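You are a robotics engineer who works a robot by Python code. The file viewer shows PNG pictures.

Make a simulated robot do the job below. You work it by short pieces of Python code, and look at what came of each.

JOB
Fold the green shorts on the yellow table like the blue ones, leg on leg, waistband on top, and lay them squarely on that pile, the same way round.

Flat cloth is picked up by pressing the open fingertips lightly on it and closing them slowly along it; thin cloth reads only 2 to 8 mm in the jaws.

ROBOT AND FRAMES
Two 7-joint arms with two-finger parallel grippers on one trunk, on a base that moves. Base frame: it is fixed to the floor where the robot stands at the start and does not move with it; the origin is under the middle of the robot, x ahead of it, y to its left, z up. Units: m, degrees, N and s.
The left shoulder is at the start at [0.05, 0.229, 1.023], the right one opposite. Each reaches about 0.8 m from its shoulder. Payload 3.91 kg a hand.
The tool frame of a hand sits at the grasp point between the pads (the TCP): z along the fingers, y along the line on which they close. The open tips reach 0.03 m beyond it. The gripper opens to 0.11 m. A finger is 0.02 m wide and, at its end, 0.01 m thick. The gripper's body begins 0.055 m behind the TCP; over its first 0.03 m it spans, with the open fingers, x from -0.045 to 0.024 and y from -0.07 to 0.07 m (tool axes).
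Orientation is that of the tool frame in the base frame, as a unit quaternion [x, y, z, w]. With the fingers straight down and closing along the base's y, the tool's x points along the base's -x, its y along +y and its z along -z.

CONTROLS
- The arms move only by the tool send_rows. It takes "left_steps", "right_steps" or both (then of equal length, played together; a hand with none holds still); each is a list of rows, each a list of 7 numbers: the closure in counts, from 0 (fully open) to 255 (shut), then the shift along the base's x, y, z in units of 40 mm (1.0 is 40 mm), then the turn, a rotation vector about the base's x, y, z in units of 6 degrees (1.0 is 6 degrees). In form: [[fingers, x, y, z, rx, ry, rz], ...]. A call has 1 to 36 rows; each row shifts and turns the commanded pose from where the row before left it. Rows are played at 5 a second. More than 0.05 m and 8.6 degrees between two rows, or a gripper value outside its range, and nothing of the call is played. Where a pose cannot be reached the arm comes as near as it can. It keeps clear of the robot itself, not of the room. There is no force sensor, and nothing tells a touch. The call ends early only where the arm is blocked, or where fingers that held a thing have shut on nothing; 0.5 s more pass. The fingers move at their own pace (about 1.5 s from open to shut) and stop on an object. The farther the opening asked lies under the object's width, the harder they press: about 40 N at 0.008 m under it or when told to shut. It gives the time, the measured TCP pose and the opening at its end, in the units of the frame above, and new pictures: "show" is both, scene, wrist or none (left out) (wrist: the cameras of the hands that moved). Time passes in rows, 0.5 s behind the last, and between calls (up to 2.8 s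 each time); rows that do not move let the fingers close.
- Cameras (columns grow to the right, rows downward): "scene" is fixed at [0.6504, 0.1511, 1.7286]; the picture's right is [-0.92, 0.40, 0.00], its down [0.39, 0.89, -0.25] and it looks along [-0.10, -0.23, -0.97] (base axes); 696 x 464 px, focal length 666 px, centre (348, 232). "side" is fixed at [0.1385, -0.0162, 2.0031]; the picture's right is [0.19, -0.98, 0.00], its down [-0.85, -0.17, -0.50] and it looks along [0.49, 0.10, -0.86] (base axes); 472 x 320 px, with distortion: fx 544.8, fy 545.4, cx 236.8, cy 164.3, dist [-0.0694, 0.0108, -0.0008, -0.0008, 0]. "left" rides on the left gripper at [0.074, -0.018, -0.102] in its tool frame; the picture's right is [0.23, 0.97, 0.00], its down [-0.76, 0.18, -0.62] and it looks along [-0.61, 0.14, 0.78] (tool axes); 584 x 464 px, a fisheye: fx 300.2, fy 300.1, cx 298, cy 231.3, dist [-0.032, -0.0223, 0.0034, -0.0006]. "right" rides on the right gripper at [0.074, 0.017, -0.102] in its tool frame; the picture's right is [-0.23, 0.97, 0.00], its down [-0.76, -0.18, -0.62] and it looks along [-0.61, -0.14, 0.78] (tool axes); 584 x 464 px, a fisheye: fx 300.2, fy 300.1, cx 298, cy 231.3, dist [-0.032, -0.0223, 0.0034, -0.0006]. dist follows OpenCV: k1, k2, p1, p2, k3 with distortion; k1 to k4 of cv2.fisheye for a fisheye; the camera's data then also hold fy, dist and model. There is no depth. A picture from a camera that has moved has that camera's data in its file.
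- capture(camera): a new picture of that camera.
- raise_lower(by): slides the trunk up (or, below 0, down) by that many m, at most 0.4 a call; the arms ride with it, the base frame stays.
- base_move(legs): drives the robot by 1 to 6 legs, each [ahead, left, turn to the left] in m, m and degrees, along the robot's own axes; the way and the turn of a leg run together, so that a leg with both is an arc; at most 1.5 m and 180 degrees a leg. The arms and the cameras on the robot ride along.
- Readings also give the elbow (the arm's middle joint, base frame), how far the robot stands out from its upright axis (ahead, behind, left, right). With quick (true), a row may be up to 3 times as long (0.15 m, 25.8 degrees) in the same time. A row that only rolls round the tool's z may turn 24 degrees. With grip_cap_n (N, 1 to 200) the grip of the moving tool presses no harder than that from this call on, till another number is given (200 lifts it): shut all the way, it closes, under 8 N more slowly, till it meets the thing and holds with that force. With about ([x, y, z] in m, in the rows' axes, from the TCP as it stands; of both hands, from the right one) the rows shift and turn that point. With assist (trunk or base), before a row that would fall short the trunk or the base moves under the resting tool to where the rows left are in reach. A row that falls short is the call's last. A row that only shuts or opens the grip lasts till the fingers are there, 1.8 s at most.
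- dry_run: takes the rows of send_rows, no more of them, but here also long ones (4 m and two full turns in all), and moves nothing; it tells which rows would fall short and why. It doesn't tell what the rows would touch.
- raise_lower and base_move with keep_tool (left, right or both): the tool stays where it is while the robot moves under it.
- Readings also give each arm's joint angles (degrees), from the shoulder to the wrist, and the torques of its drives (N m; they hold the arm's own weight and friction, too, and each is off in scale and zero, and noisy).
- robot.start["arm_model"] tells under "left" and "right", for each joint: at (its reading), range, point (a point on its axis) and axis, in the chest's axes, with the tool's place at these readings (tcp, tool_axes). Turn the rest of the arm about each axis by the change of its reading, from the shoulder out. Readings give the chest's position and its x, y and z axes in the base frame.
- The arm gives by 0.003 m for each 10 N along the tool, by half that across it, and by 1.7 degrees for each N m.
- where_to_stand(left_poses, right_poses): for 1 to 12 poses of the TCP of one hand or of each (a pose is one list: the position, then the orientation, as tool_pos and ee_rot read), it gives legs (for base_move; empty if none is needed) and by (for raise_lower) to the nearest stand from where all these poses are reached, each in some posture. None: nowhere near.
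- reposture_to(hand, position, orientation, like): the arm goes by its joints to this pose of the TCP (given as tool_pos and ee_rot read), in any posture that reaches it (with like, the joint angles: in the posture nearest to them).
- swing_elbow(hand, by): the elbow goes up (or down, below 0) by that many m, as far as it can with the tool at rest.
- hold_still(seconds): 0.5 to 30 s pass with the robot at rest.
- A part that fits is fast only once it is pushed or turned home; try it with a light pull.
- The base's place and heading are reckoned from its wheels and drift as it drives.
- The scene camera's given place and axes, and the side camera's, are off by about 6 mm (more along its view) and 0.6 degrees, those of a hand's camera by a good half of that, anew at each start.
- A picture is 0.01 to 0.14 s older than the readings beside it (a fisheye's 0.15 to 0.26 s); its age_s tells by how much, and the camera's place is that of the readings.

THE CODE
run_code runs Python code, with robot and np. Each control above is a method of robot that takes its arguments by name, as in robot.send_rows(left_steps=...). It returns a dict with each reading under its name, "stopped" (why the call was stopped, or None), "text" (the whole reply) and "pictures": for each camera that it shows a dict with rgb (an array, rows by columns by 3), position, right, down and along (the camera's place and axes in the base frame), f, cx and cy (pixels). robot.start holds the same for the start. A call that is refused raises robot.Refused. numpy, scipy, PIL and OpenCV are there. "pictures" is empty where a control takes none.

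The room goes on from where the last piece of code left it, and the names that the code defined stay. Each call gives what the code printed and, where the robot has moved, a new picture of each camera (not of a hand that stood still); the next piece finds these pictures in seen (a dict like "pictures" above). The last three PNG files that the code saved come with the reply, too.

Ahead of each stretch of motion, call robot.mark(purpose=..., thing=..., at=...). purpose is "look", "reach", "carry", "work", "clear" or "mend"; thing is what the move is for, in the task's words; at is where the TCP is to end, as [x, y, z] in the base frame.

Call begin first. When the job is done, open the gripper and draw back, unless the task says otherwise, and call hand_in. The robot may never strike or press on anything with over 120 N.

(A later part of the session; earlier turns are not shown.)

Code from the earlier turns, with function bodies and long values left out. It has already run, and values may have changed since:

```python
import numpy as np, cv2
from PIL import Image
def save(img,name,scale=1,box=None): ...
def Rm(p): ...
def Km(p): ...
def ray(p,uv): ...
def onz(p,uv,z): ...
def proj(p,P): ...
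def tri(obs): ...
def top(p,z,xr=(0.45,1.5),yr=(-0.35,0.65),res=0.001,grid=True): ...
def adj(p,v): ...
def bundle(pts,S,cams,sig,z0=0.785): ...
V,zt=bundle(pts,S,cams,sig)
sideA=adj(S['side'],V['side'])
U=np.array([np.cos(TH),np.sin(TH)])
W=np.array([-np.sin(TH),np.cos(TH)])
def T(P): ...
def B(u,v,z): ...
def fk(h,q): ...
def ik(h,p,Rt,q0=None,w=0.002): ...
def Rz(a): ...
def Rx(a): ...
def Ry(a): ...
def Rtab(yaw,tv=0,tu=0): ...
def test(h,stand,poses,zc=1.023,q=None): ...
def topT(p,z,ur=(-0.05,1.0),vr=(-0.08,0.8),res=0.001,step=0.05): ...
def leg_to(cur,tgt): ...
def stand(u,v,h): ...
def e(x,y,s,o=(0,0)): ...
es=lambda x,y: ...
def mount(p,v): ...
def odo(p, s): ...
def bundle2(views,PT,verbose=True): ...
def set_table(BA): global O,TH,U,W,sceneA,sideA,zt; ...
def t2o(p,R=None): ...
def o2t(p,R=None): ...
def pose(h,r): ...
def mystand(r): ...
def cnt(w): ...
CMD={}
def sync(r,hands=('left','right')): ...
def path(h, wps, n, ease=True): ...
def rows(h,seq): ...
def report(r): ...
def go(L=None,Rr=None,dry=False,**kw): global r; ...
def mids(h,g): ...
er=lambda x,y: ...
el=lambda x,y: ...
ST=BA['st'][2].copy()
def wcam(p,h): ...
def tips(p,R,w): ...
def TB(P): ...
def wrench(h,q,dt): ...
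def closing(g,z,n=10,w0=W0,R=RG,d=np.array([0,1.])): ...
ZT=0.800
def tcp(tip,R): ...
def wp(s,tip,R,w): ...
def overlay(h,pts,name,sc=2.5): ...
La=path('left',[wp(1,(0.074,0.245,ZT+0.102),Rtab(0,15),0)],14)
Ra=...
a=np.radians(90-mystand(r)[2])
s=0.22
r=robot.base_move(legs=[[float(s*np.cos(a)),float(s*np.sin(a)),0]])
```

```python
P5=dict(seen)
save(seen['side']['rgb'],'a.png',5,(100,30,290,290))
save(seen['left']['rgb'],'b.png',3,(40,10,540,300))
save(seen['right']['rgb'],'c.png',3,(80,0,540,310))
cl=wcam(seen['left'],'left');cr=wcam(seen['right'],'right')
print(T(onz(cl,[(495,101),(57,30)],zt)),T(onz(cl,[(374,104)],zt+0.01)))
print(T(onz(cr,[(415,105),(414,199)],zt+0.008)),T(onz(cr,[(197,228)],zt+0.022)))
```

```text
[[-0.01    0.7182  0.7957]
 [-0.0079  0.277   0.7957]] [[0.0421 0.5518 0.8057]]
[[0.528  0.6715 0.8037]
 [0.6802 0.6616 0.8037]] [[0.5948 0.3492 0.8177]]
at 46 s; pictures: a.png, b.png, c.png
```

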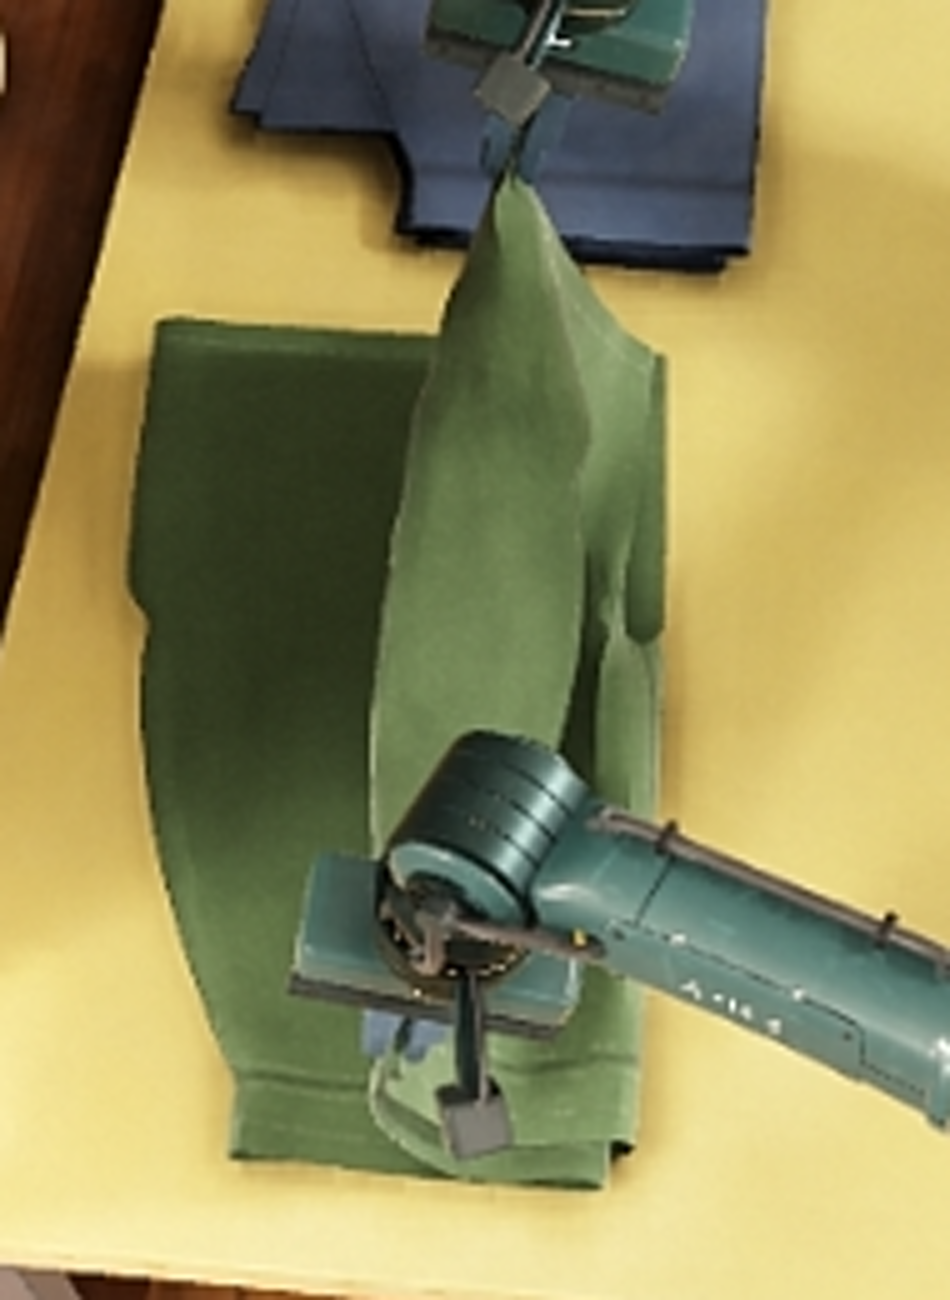

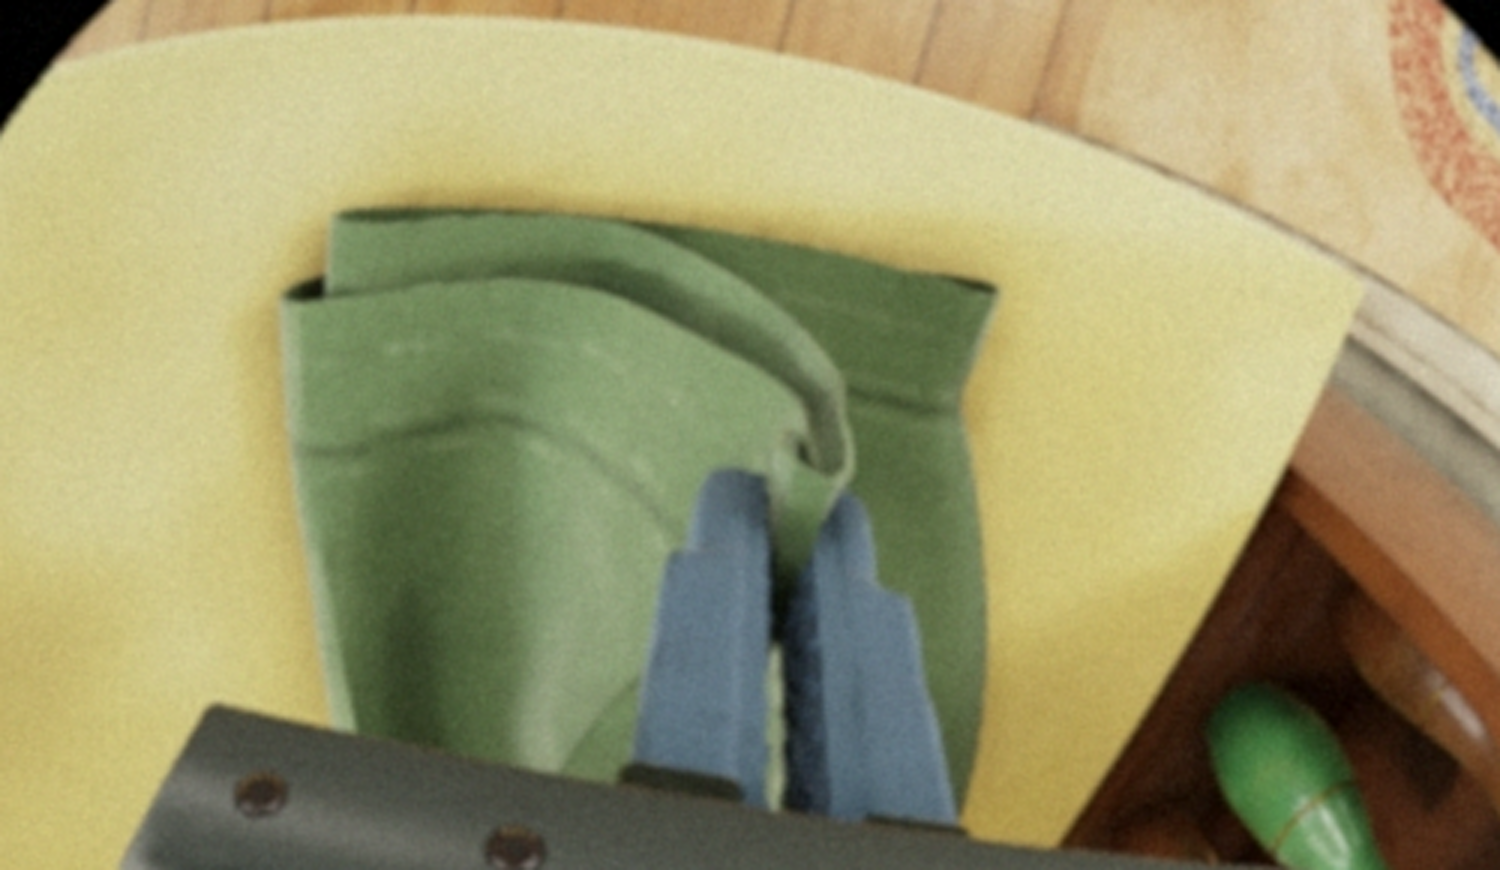

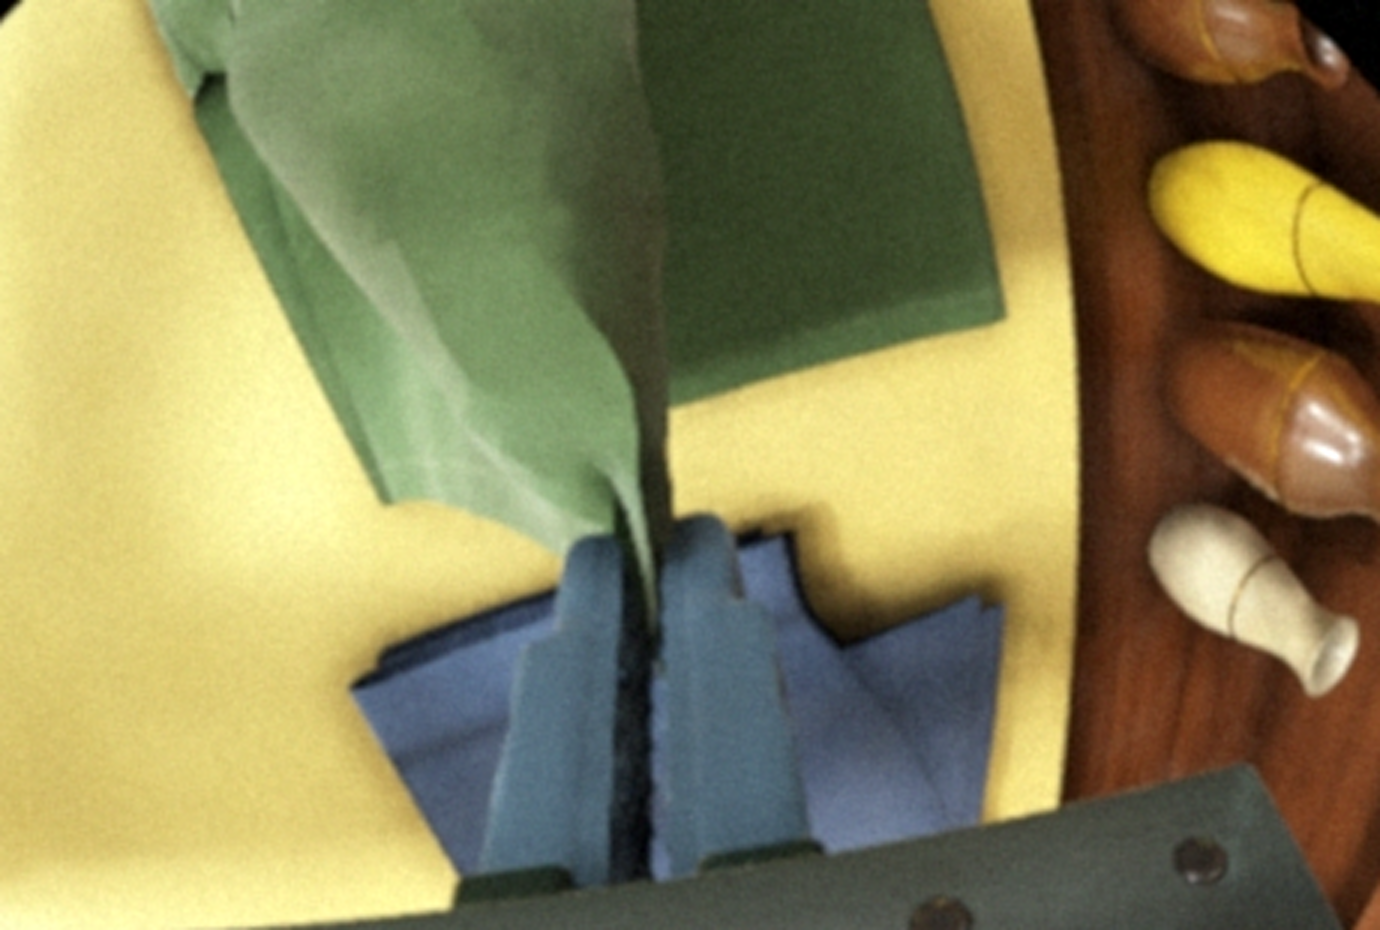

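```python
def shiftST(du,dv):
    global ST
    ST[:2]+=du*U+dv*W;sync(r)
shiftST(0.007,0.006);print(CMD['left'][0],CMD['right'][0])
La=path('left',[wp(0.5,(0.076,0.502,ZT+0.065),Rtab(0,15),0),wp(1,(0.073,0.519,ZT+0.018),Rtab(0,15),0)],14)
Ra=path('right',[wp(0.35,(0.492,0.54,ZT+0.155),Rtab(0,18),0),wp(0.7,(0.496,0.594,ZT+0.082),Rtab(0,20),0),wp(1,(0.501,0.617,ZT+0.018),Rtab(0,21),0)],14)
d=go(La,Ra,dry=True)
if 'every row' in d['text']: go(La,Ra)
```

```text
[0.07969866 0.46218248 0.9308    ] [0.4900211 0.4555926 1.0367   ]
left_steps max step 0.008 m 0.1 deg
right_steps max step 0.023 m 0.7 deg
every row is in reach
t 50.0 stopped None {"left joints allow a turn about the tool's z of": [90.0, -250.0], "right joints allow a turn about the tool's z of": [240.0, -110.0]}
left [0.0738 0.5112 0.8472] dev mm [ 0.8 -0.   0.2] deg 0.2 w 0.0054 elb [0.04 0.16 1.06] 
   q [97.6, 18.6, -111.0, 40.1, 105.8, -69.1, -78.2] tq [21.49, 1.11, 2.64, -2.42, -0.27, 0.03, 0.13]
right [0.501  0.6072 0.8463] dev mm [-0.   0.9  0.3] deg 0.2 w 0.0048 elb [0.6  0.26 1.04] 
   q [95.3, 10.1, -113.3, 27.7, -76.7, 65.3, -64.0] tq [19.8, 0.12, 2.66, -1.7, -0.11, -0.58, 0.09]
stand [ 0.392 -0.134 98.306] chest z 1.0241
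at 50 s; pictures: scene, right, left, side
```

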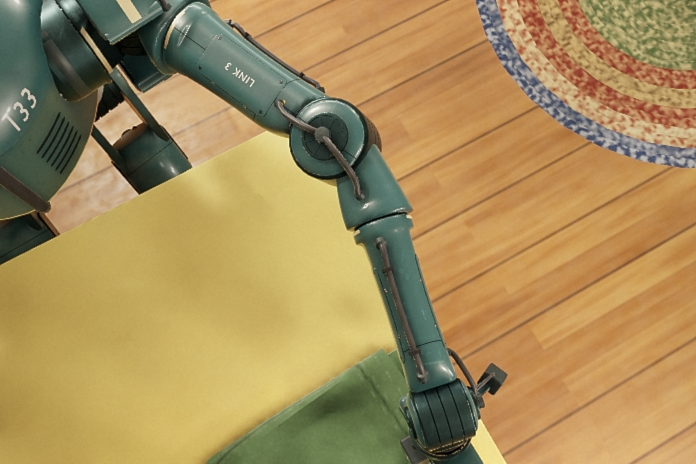

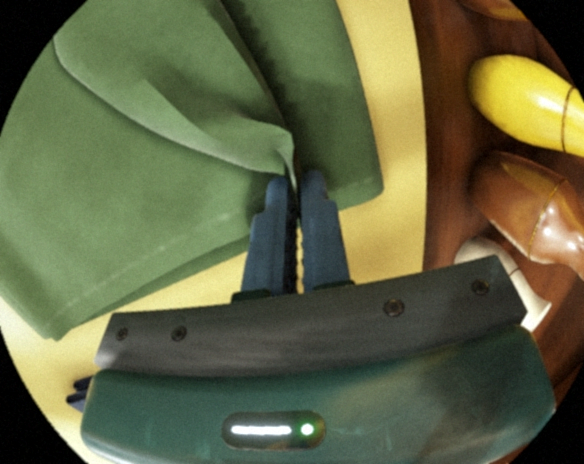

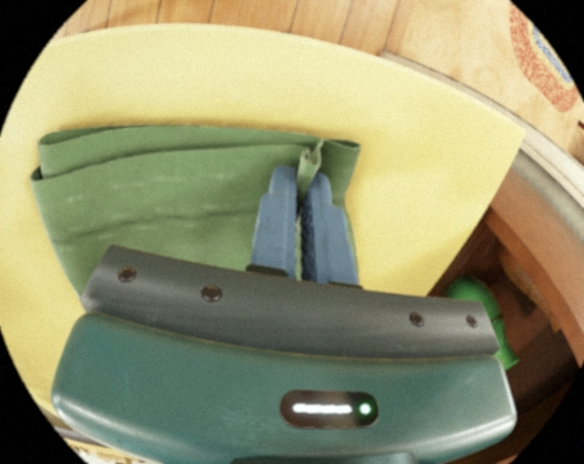

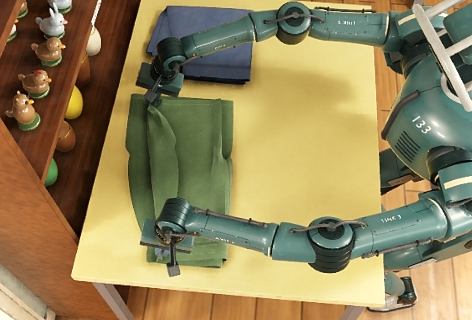

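```python
def sidetop(name,z=0.012,ur=(-0.02,0.62),vr=(0.25,0.76),res=0.0006,pic=None):
    Image.fromarray(topT(dict(sideA,rgb=(pic or seen['side'])['rgb']),zt+z,ur,vr,res)).save(name)
sidetop('a.png')
Image.fromarray(topT(wcam(seen['right'],'right'),zt+0.012,(0.25,0.62),(0.3,0.76),0.0005)).save('b.png')
Image.fromarray(topT(wcam(seen['left'],'left'),zt+0.012,(-0.02,0.2),(0.3,0.66),0.0004)).save('c.png')
```

```text
at 50 s; pictures: a.png, b.png, c.png
```

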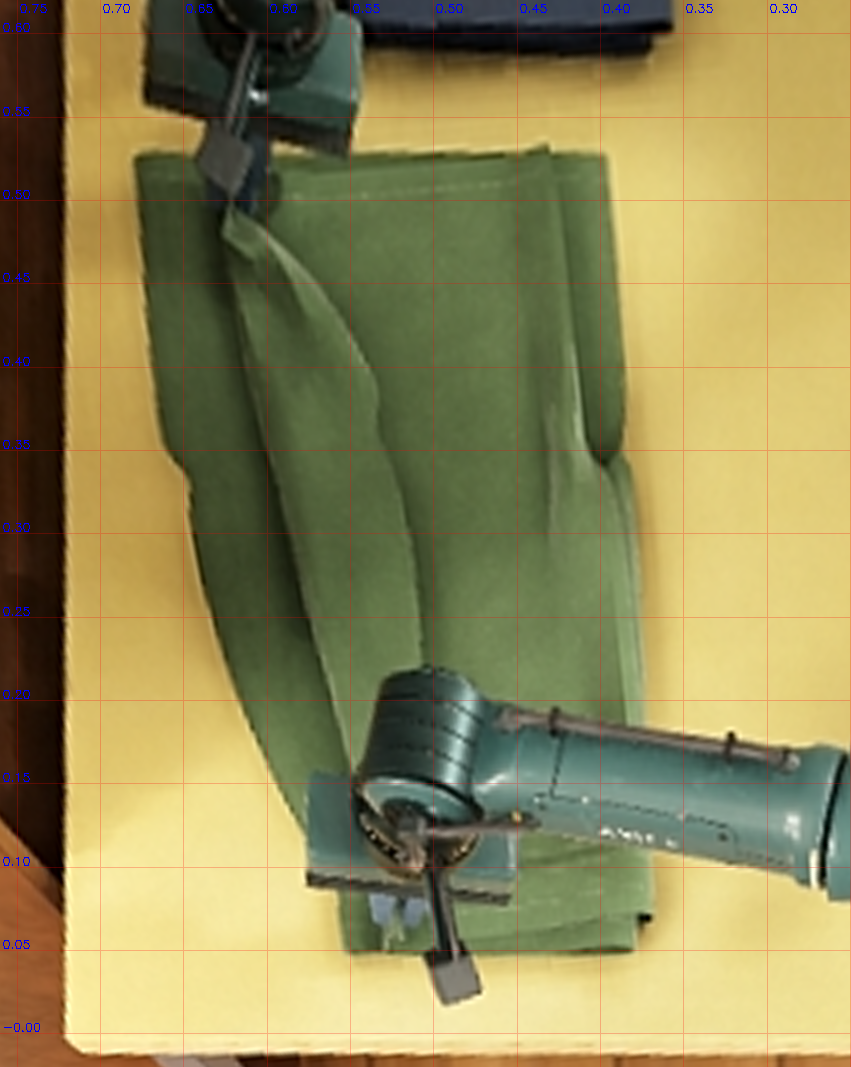

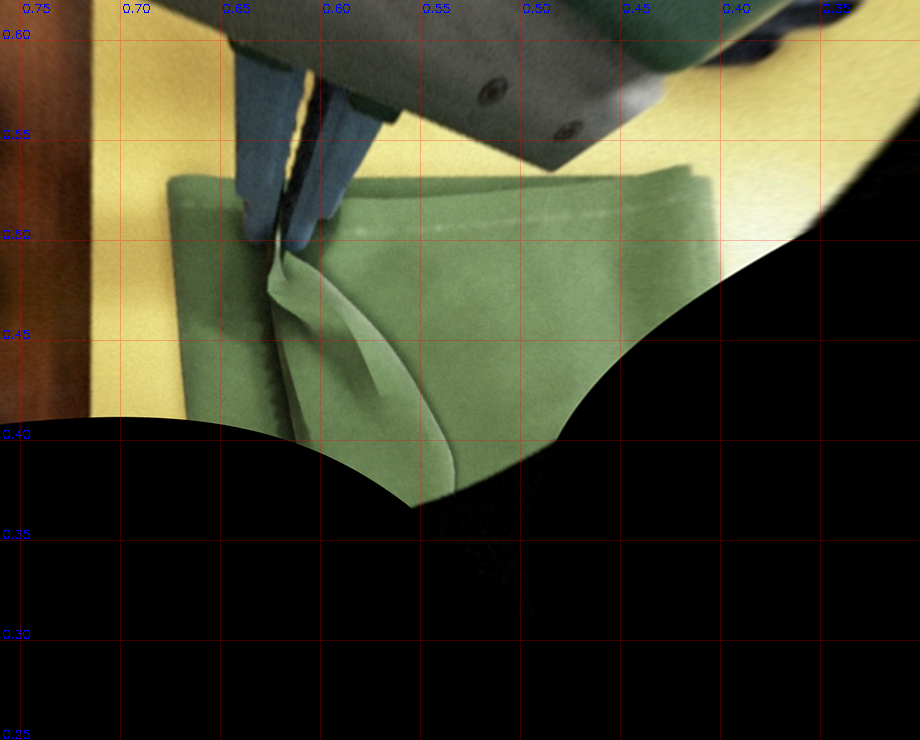

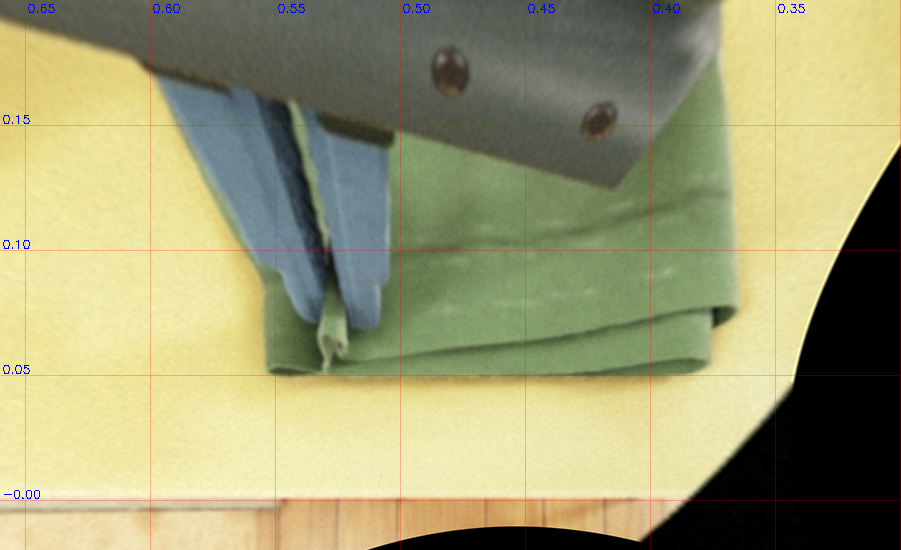

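```python
save(seen['side']['rgb'],'a.png',12,(180,85,260,185))
save(seen['right']['rgb'],'b.png',6,(0,200,200,370))
save(P5['side']['rgb'],'c.png',12,(180,85,260,185))
```

```text
at 50 s; pictures: a.png, b.png, c.png
```

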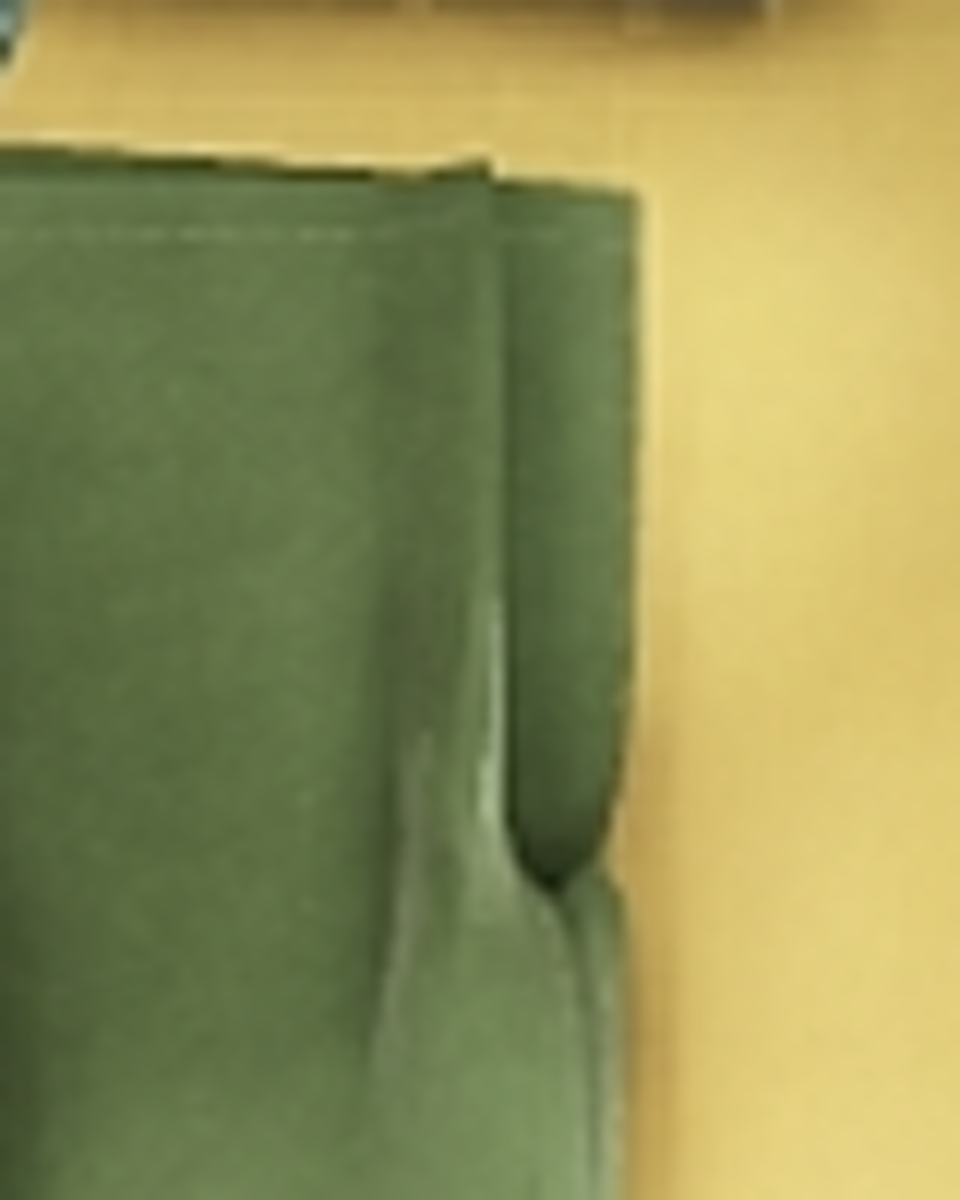

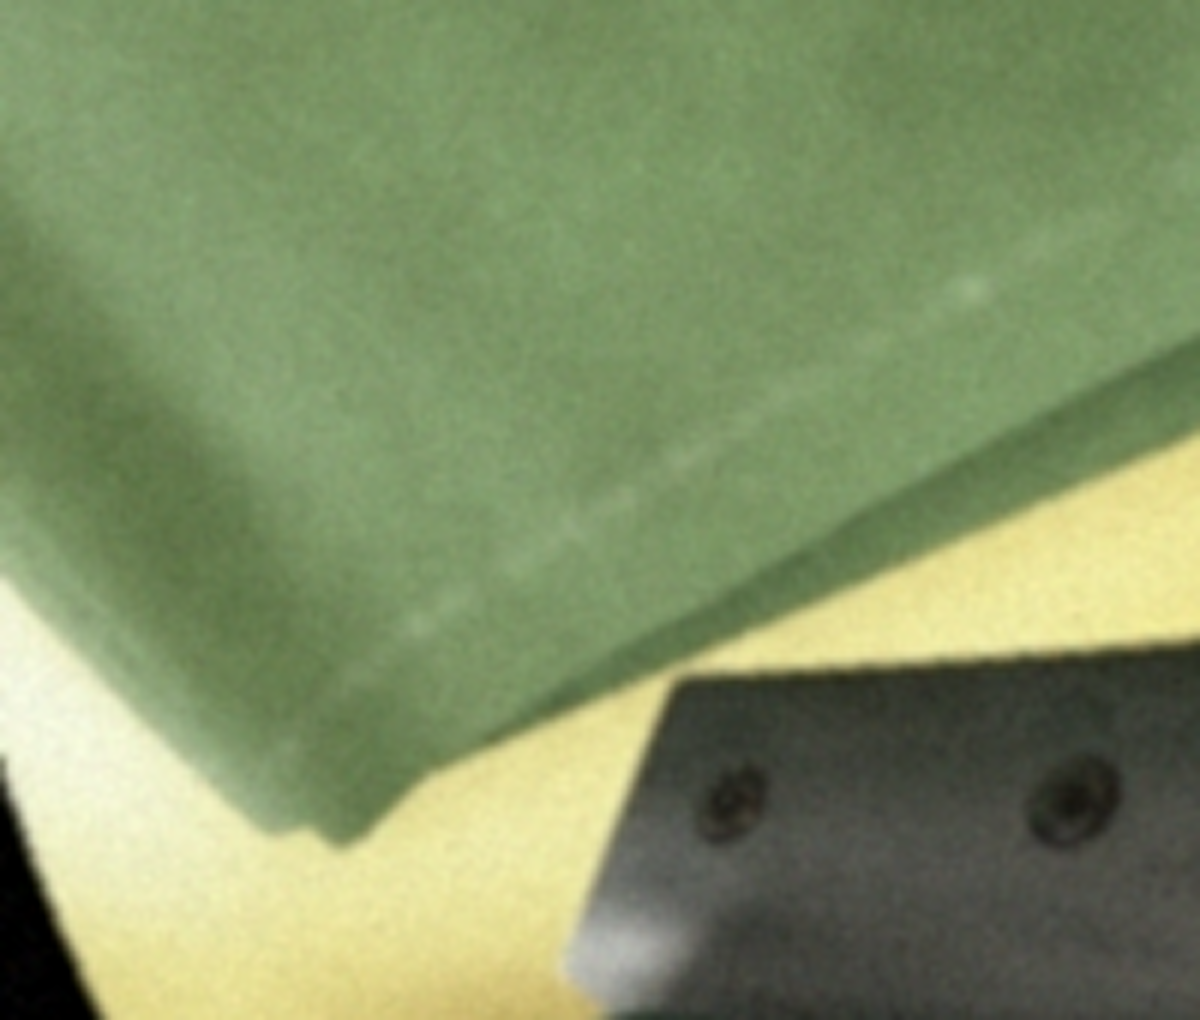

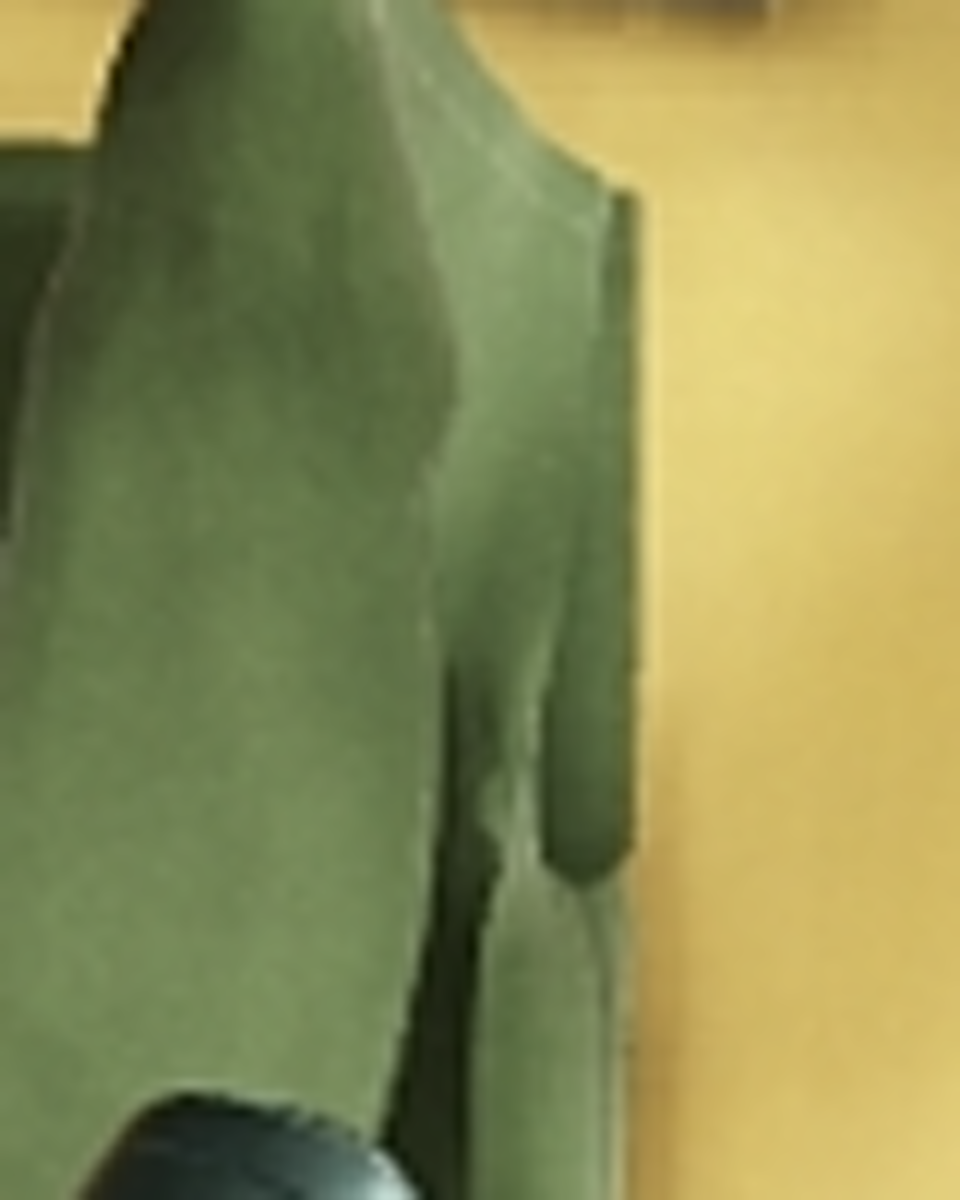

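```python
robot.mark(purpose='mend',thing='green shorts',at=t2o(tcp((0.501,0.597,ZT+0.018),Rtab(0,18))).tolist())
La=path('left',[wp(0.33,(0.075,0.495,ZT+0.07),Rtab(0,15),0),wp(0.66,(0.075,0.45,ZT+0.115),Rtab(0,13),0),wp(1,(0.075,0.385,ZT+0.138),Rtab(0,12),0)],14)
Ra=path('right',[wp(0.33,(0.497,0.572,ZT+0.105),Rtab(0,19),0),wp(0.66,(0.493,0.495,ZT+0.18),Rtab(0,16),0),wp(1,(0.492,0.388,ZT+0.225),Rtab(0,12),0)],14)
go(La,Ra)
```

```text
t 53.3 stopped None {"left joints allow a turn about the tool's z of": [110.0, -240.0], "right joints allow a turn about the tool's z of": [220.0, -140.0]}
left [0.0755 0.3789 0.9676] dev mm [0.5 0.1 0.3] deg 0.2 w 0.0054 elb [-0.06  0.07  1.15] 
   q [121.2, 40.5, -114.3, 83.3, 107.4, -79.4, -60.0] tq [16.17, -0.84, 4.47, -3.74, -0.24, 0.0, 0.08]
right [0.4918 0.3818 1.0546] dev mm [-0.2  0.   0.3] deg 0.1 w 0.0048 elb [0.74 0.17 1.2 ] 
   q [132.6, 33.1, -111.4, 88.1, -65.8, 89.0, -32.2] tq [13.35, -1.12, 5.49, -2.69, -0.08, -0.25, 0.01]
stand [ 0.392 -0.134 98.306] chest z 1.0238
at 53 s; pictures: scene, right, left, side
```

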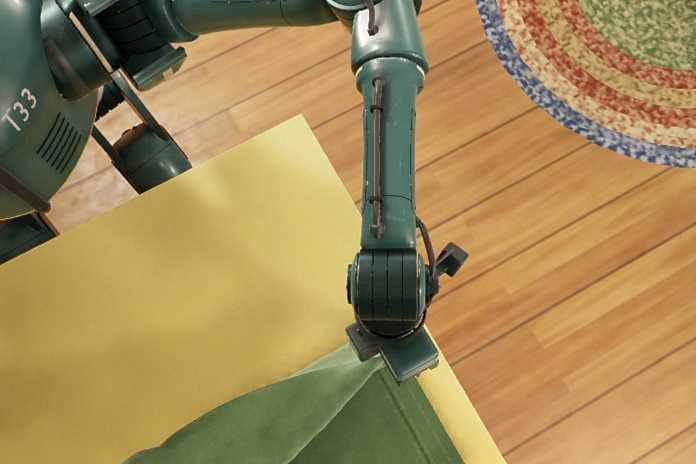

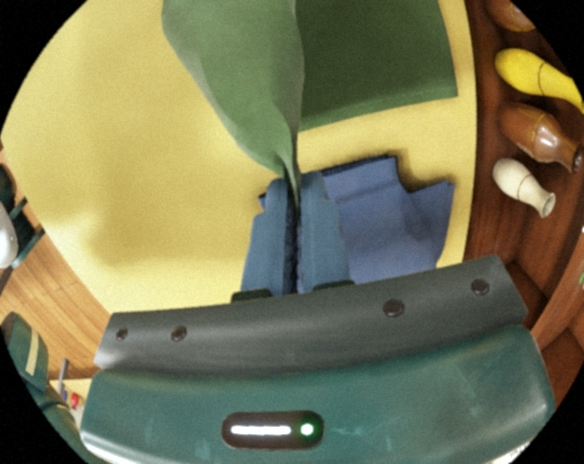

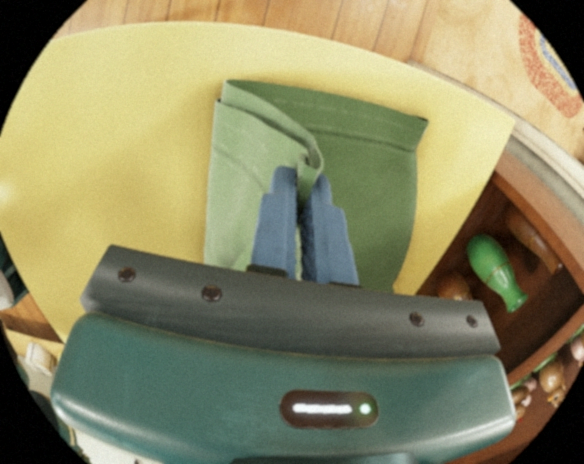

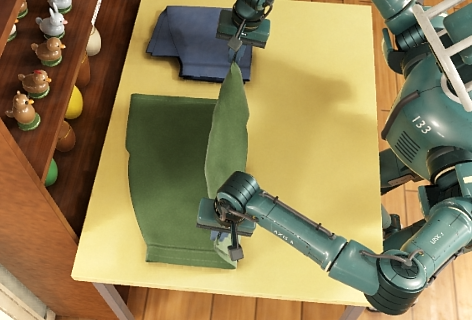

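```python
La=path('left',[wp(0.33,(0.075,0.435,ZT+0.105),Rtab(0,12),0),wp(0.66,(0.074,0.48,ZT+0.06),Rtab(0,12),0),wp(1,(0.073,0.509,ZT+0.018),Rtab(0,12),0)],14)
Ra=path('right',[wp(0.33,(0.493,0.462,ZT+0.17),Rtab(0,14),0),wp(0.66,(0.497,0.538,ZT+0.097),Rtab(0,16),0),wp(1,(0.503,0.595,ZT+0.018),Rtab(0,17),0)],14)
go(La,Ra)
def cap(c): return robot.capture(camera=c)['pictures'][c]
sidetop('a.png',pic=cap('side'))
```

```text
t 58.3 stopped None {"left joints allow a turn about the tool's z of": [90.0, -260.0], "right joints allow a turn about the tool's z of": [240.0, -110.0]}
left [0.0737 0.5028 0.8477] dev mm [0.7 0.1 0.4] deg 0.4 w 0.0054 elb [0.04 0.17 1.06] 
   q [97.9, 18.2, -111.8, 39.5, 107.3, -71.9, -79.2] tq [20.87, 0.69, 2.75, -2.79, -0.29, 0.16, 0.12]
right [0.5029 0.5865 0.847 ] dev mm [-0.1  0.3  0.3] deg 0.2 w 0.0048 elb [0.62 0.26 1.05] 
   q [97.2, 13.4, -113.6, 34.8, -76.1, 68.5, -61.1] tq [20.23, 0.72, 2.95, -2.08, -0.27, -0.51, 0.13]
stand [ 0.392 -0.134 98.306] chest z 1.0245
at 58 s; pictures: scene, right, left, side, a.png
```

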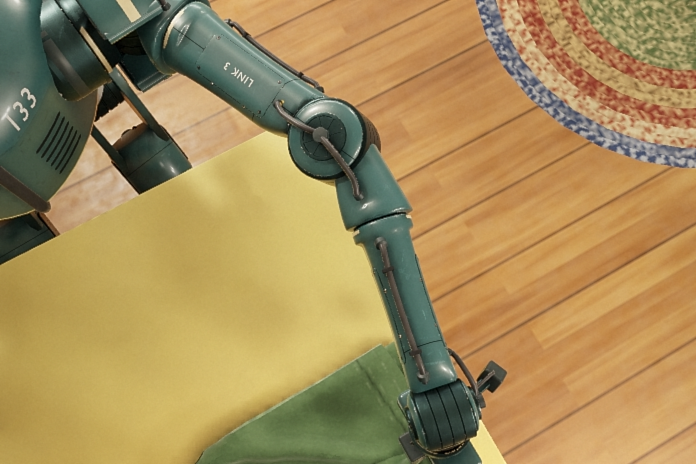

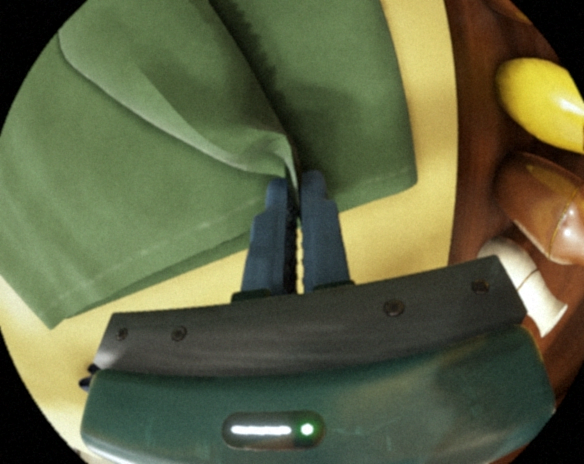

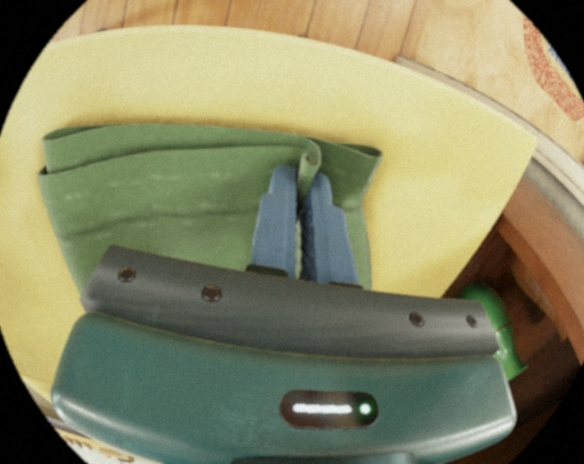

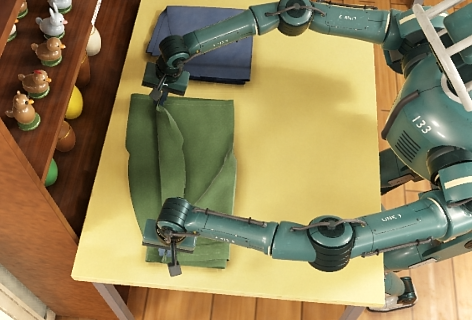

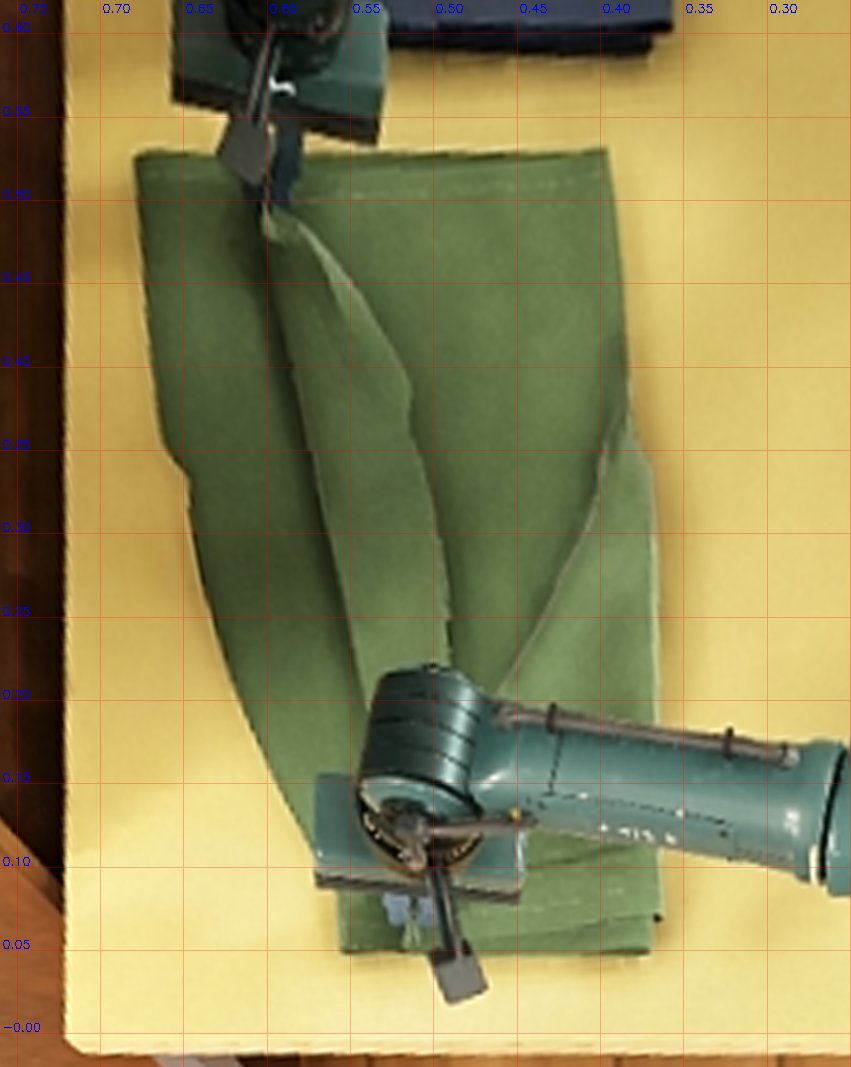

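```python
def seqs(h,items):
    # items: list of (n, waypoint lists); chained paths
    keep=CMD[h];out=[]
    for n,w,ez in items:
        s=path(h,w,n,ez);out+=s;CMD[h]=s[-1]
    CMD[h]=keep;return out
RW=Rz(-22)@Rtab(90,22)
La=seqs('left',[(2,[wp(1,(0.072,0.511,ZT+0.018),Rtab(0,12),0)],False),(3,[wp(1,(0.072,0.514,ZT+0.024),Rtab(0,14),0.028)],False),(4,[wp(1,(0.072,0.553,ZT+0.027),Rtab(0,24),0.028)],False),
   (15,[wp(0.25,(0.08,0.545,ZT+0.085),Rtab(12,26),0.04),wp(1,(0.22,0.33,ZT+0.15),RW,0.09)],True)])
Ra=seqs('right',[(2,[wp(1,(0.511,0.602,ZT+0.018),Rtab(0,19),0)],False),(3,[wp(1,(0.511,0.606,ZT+0.025),Rtab(0,21),0.028)],False),(4,[wp(1,(0.511,0.648,ZT+0.029),Rtab(0,31),0.028)],False),
   (15,[wp(0.25,(0.515,0.635,ZT+0.09),Rtab(12,31),0.04),wp(1,(0.59,0.43,ZT+0.13),RW,0.10)],True)])
d=go(La,Ra,dry=True)
if 'every row' in d['text']:
    robot.mark(purpose='clear',thing='green shorts',at=t2o(Ra[-1][0]).tolist())
    go(La,Ra);sidetop('a.png',pic=cap('side'))
```

```text
left_steps max step 0.032 m 6.4 deg
right_steps max step 0.026 m 6.5 deg
every row is in reach
t 63.6 stopped None {"left joints allow a turn about the tool's z of": [210.0, -150.0], "right joints allow a turn about the tool's z of": [270.0, -70.0]}
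left [0.2164 0.32   0.9782] dev mm [0.6 0.4 0.4] deg 0.1 w 0.0898 elb [-0.04  0.06  1.19] 
   q [131.3, 36.0, -117.0, 106.8, 109.0, -62.7, 34.2] tq [13.92, -0.23, 4.28, -4.32, -0.14, 0.04, 0.06]
right [0.5858 0.42   0.9578] dev mm [-0.   0.4 -0. ] deg 0.2 w 0.1 elb [0.79 0.16 1.16] 
   q [128.3, 45.0, -121.6, 99.6, -86.5, 78.8, -100.4] tq [12.95, -2.94, 6.4, -2.36, -0.22, -0.31, 0.02]
stand [ 0.392 -0.134 98.306] chest z 1.0236
at 64 s; pictures: scene, right, left, side, a.png
```

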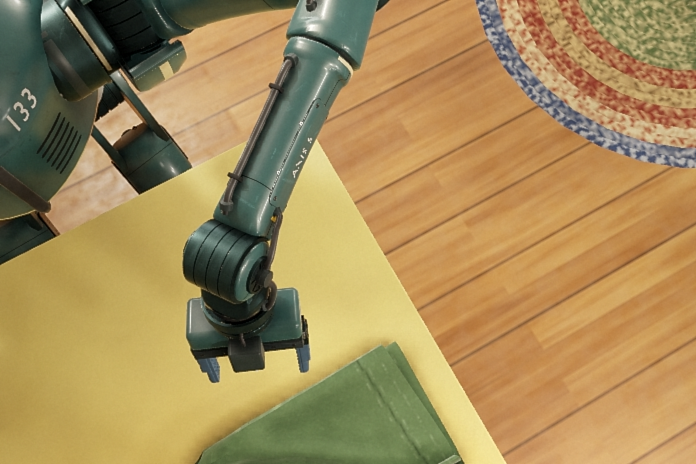

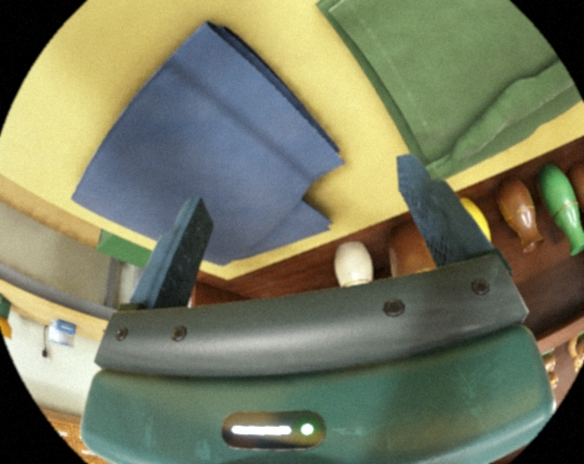

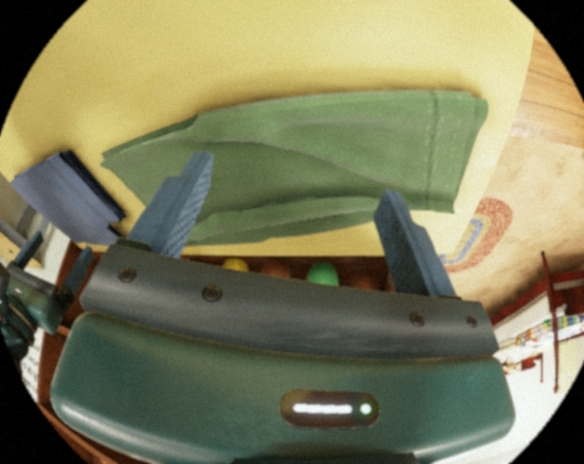

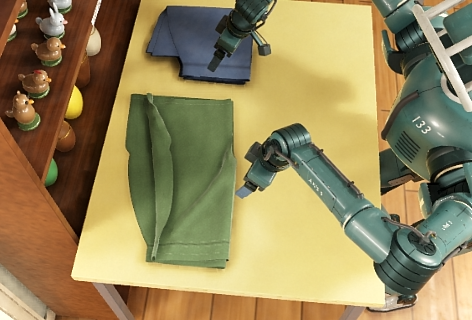

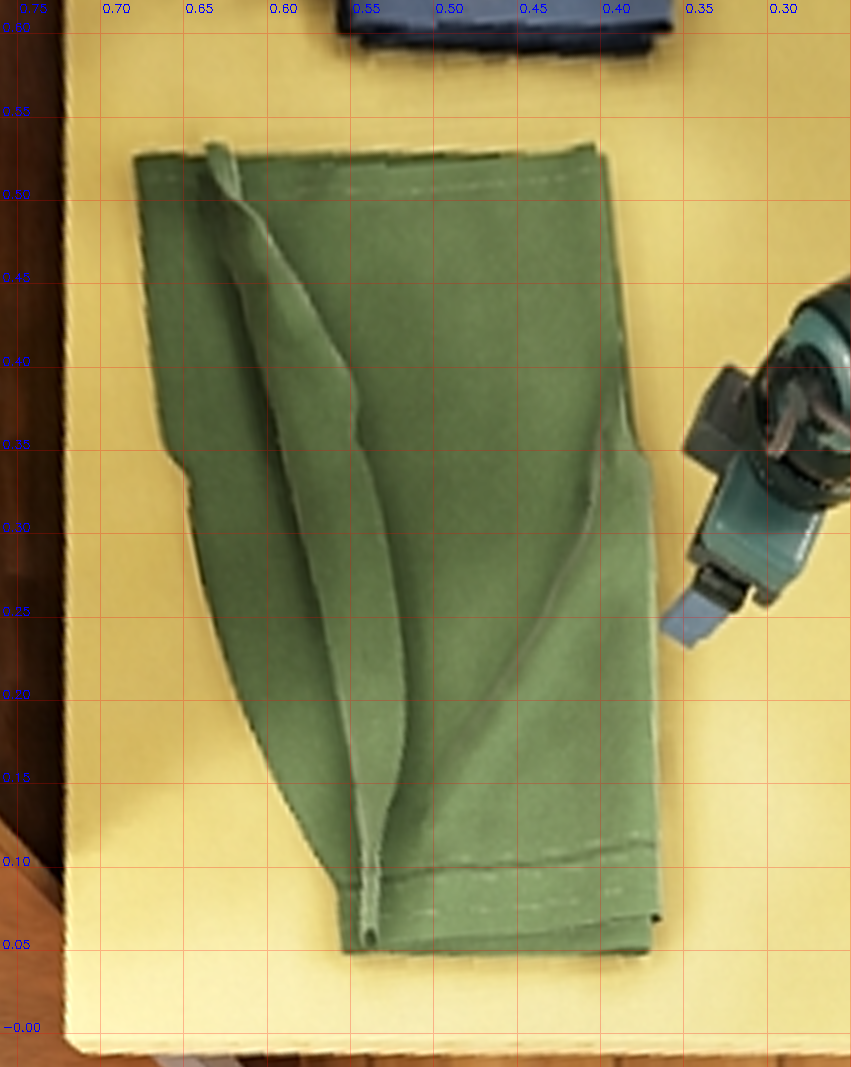

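```python
P6=dict(seen);ST6=ST.copy()
def base_to(targets,**kw):
    global r
    cur=mystand(r);legs=[]
    for t in targets:legs.append(leg_to(cur,t));cur=np.array(t,float)
    print(np.round(legs,3));r=robot.base_move(legs=legs,**kw);sync(r);report(r)
robot.mark(purpose='reach',thing='green shorts',at=t2o([0.30,0.48,0.84]).tolist())
base_to([(0.352,-0.138,119.5)])
save(P6['right']['rgb'],'a.png',4,(50,0,370,300))
```

```text
[[9.0000e-03 3.9000e-02 2.1194e+01]]
t 66.5 stopped stopped in leg 1: the robot was blocked (the scanner: something stands in the base's way); the commanded pose is now the measured one {'stopped in leg 1': "the robot was blocked (the scanner: something stands in the base's way); the commanded pose is now the measured one"}
left [0.1715 0.3037 0.978 ] dev mm [0. 0. 0.] deg 0.0 w 0.0898 elb [-0.06  0.02  1.19] 
   q [131.2, 36.0, -116.9, 106.7, 109.0, -62.7, 33.8] tq [13.72, 0.07, 4.15, -4.18, -0.22, 0.11, 0.12]
right [0.5318 0.4334 0.9577] dev mm [0. 0. 0.] deg 0.0 w 0.1 elb [0.76 0.19 1.16] 
   q [128.2, 44.9, -121.6, 99.4, -86.4, 78.8, -100.5] tq [13.45, -3.28, 6.01, -2.16, -0.2, -0.24, 0.07]
stand [  0.384  -0.138 102.906] chest z 1.0237
at 66 s; pictures: scene, right, left, side, a.png
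```

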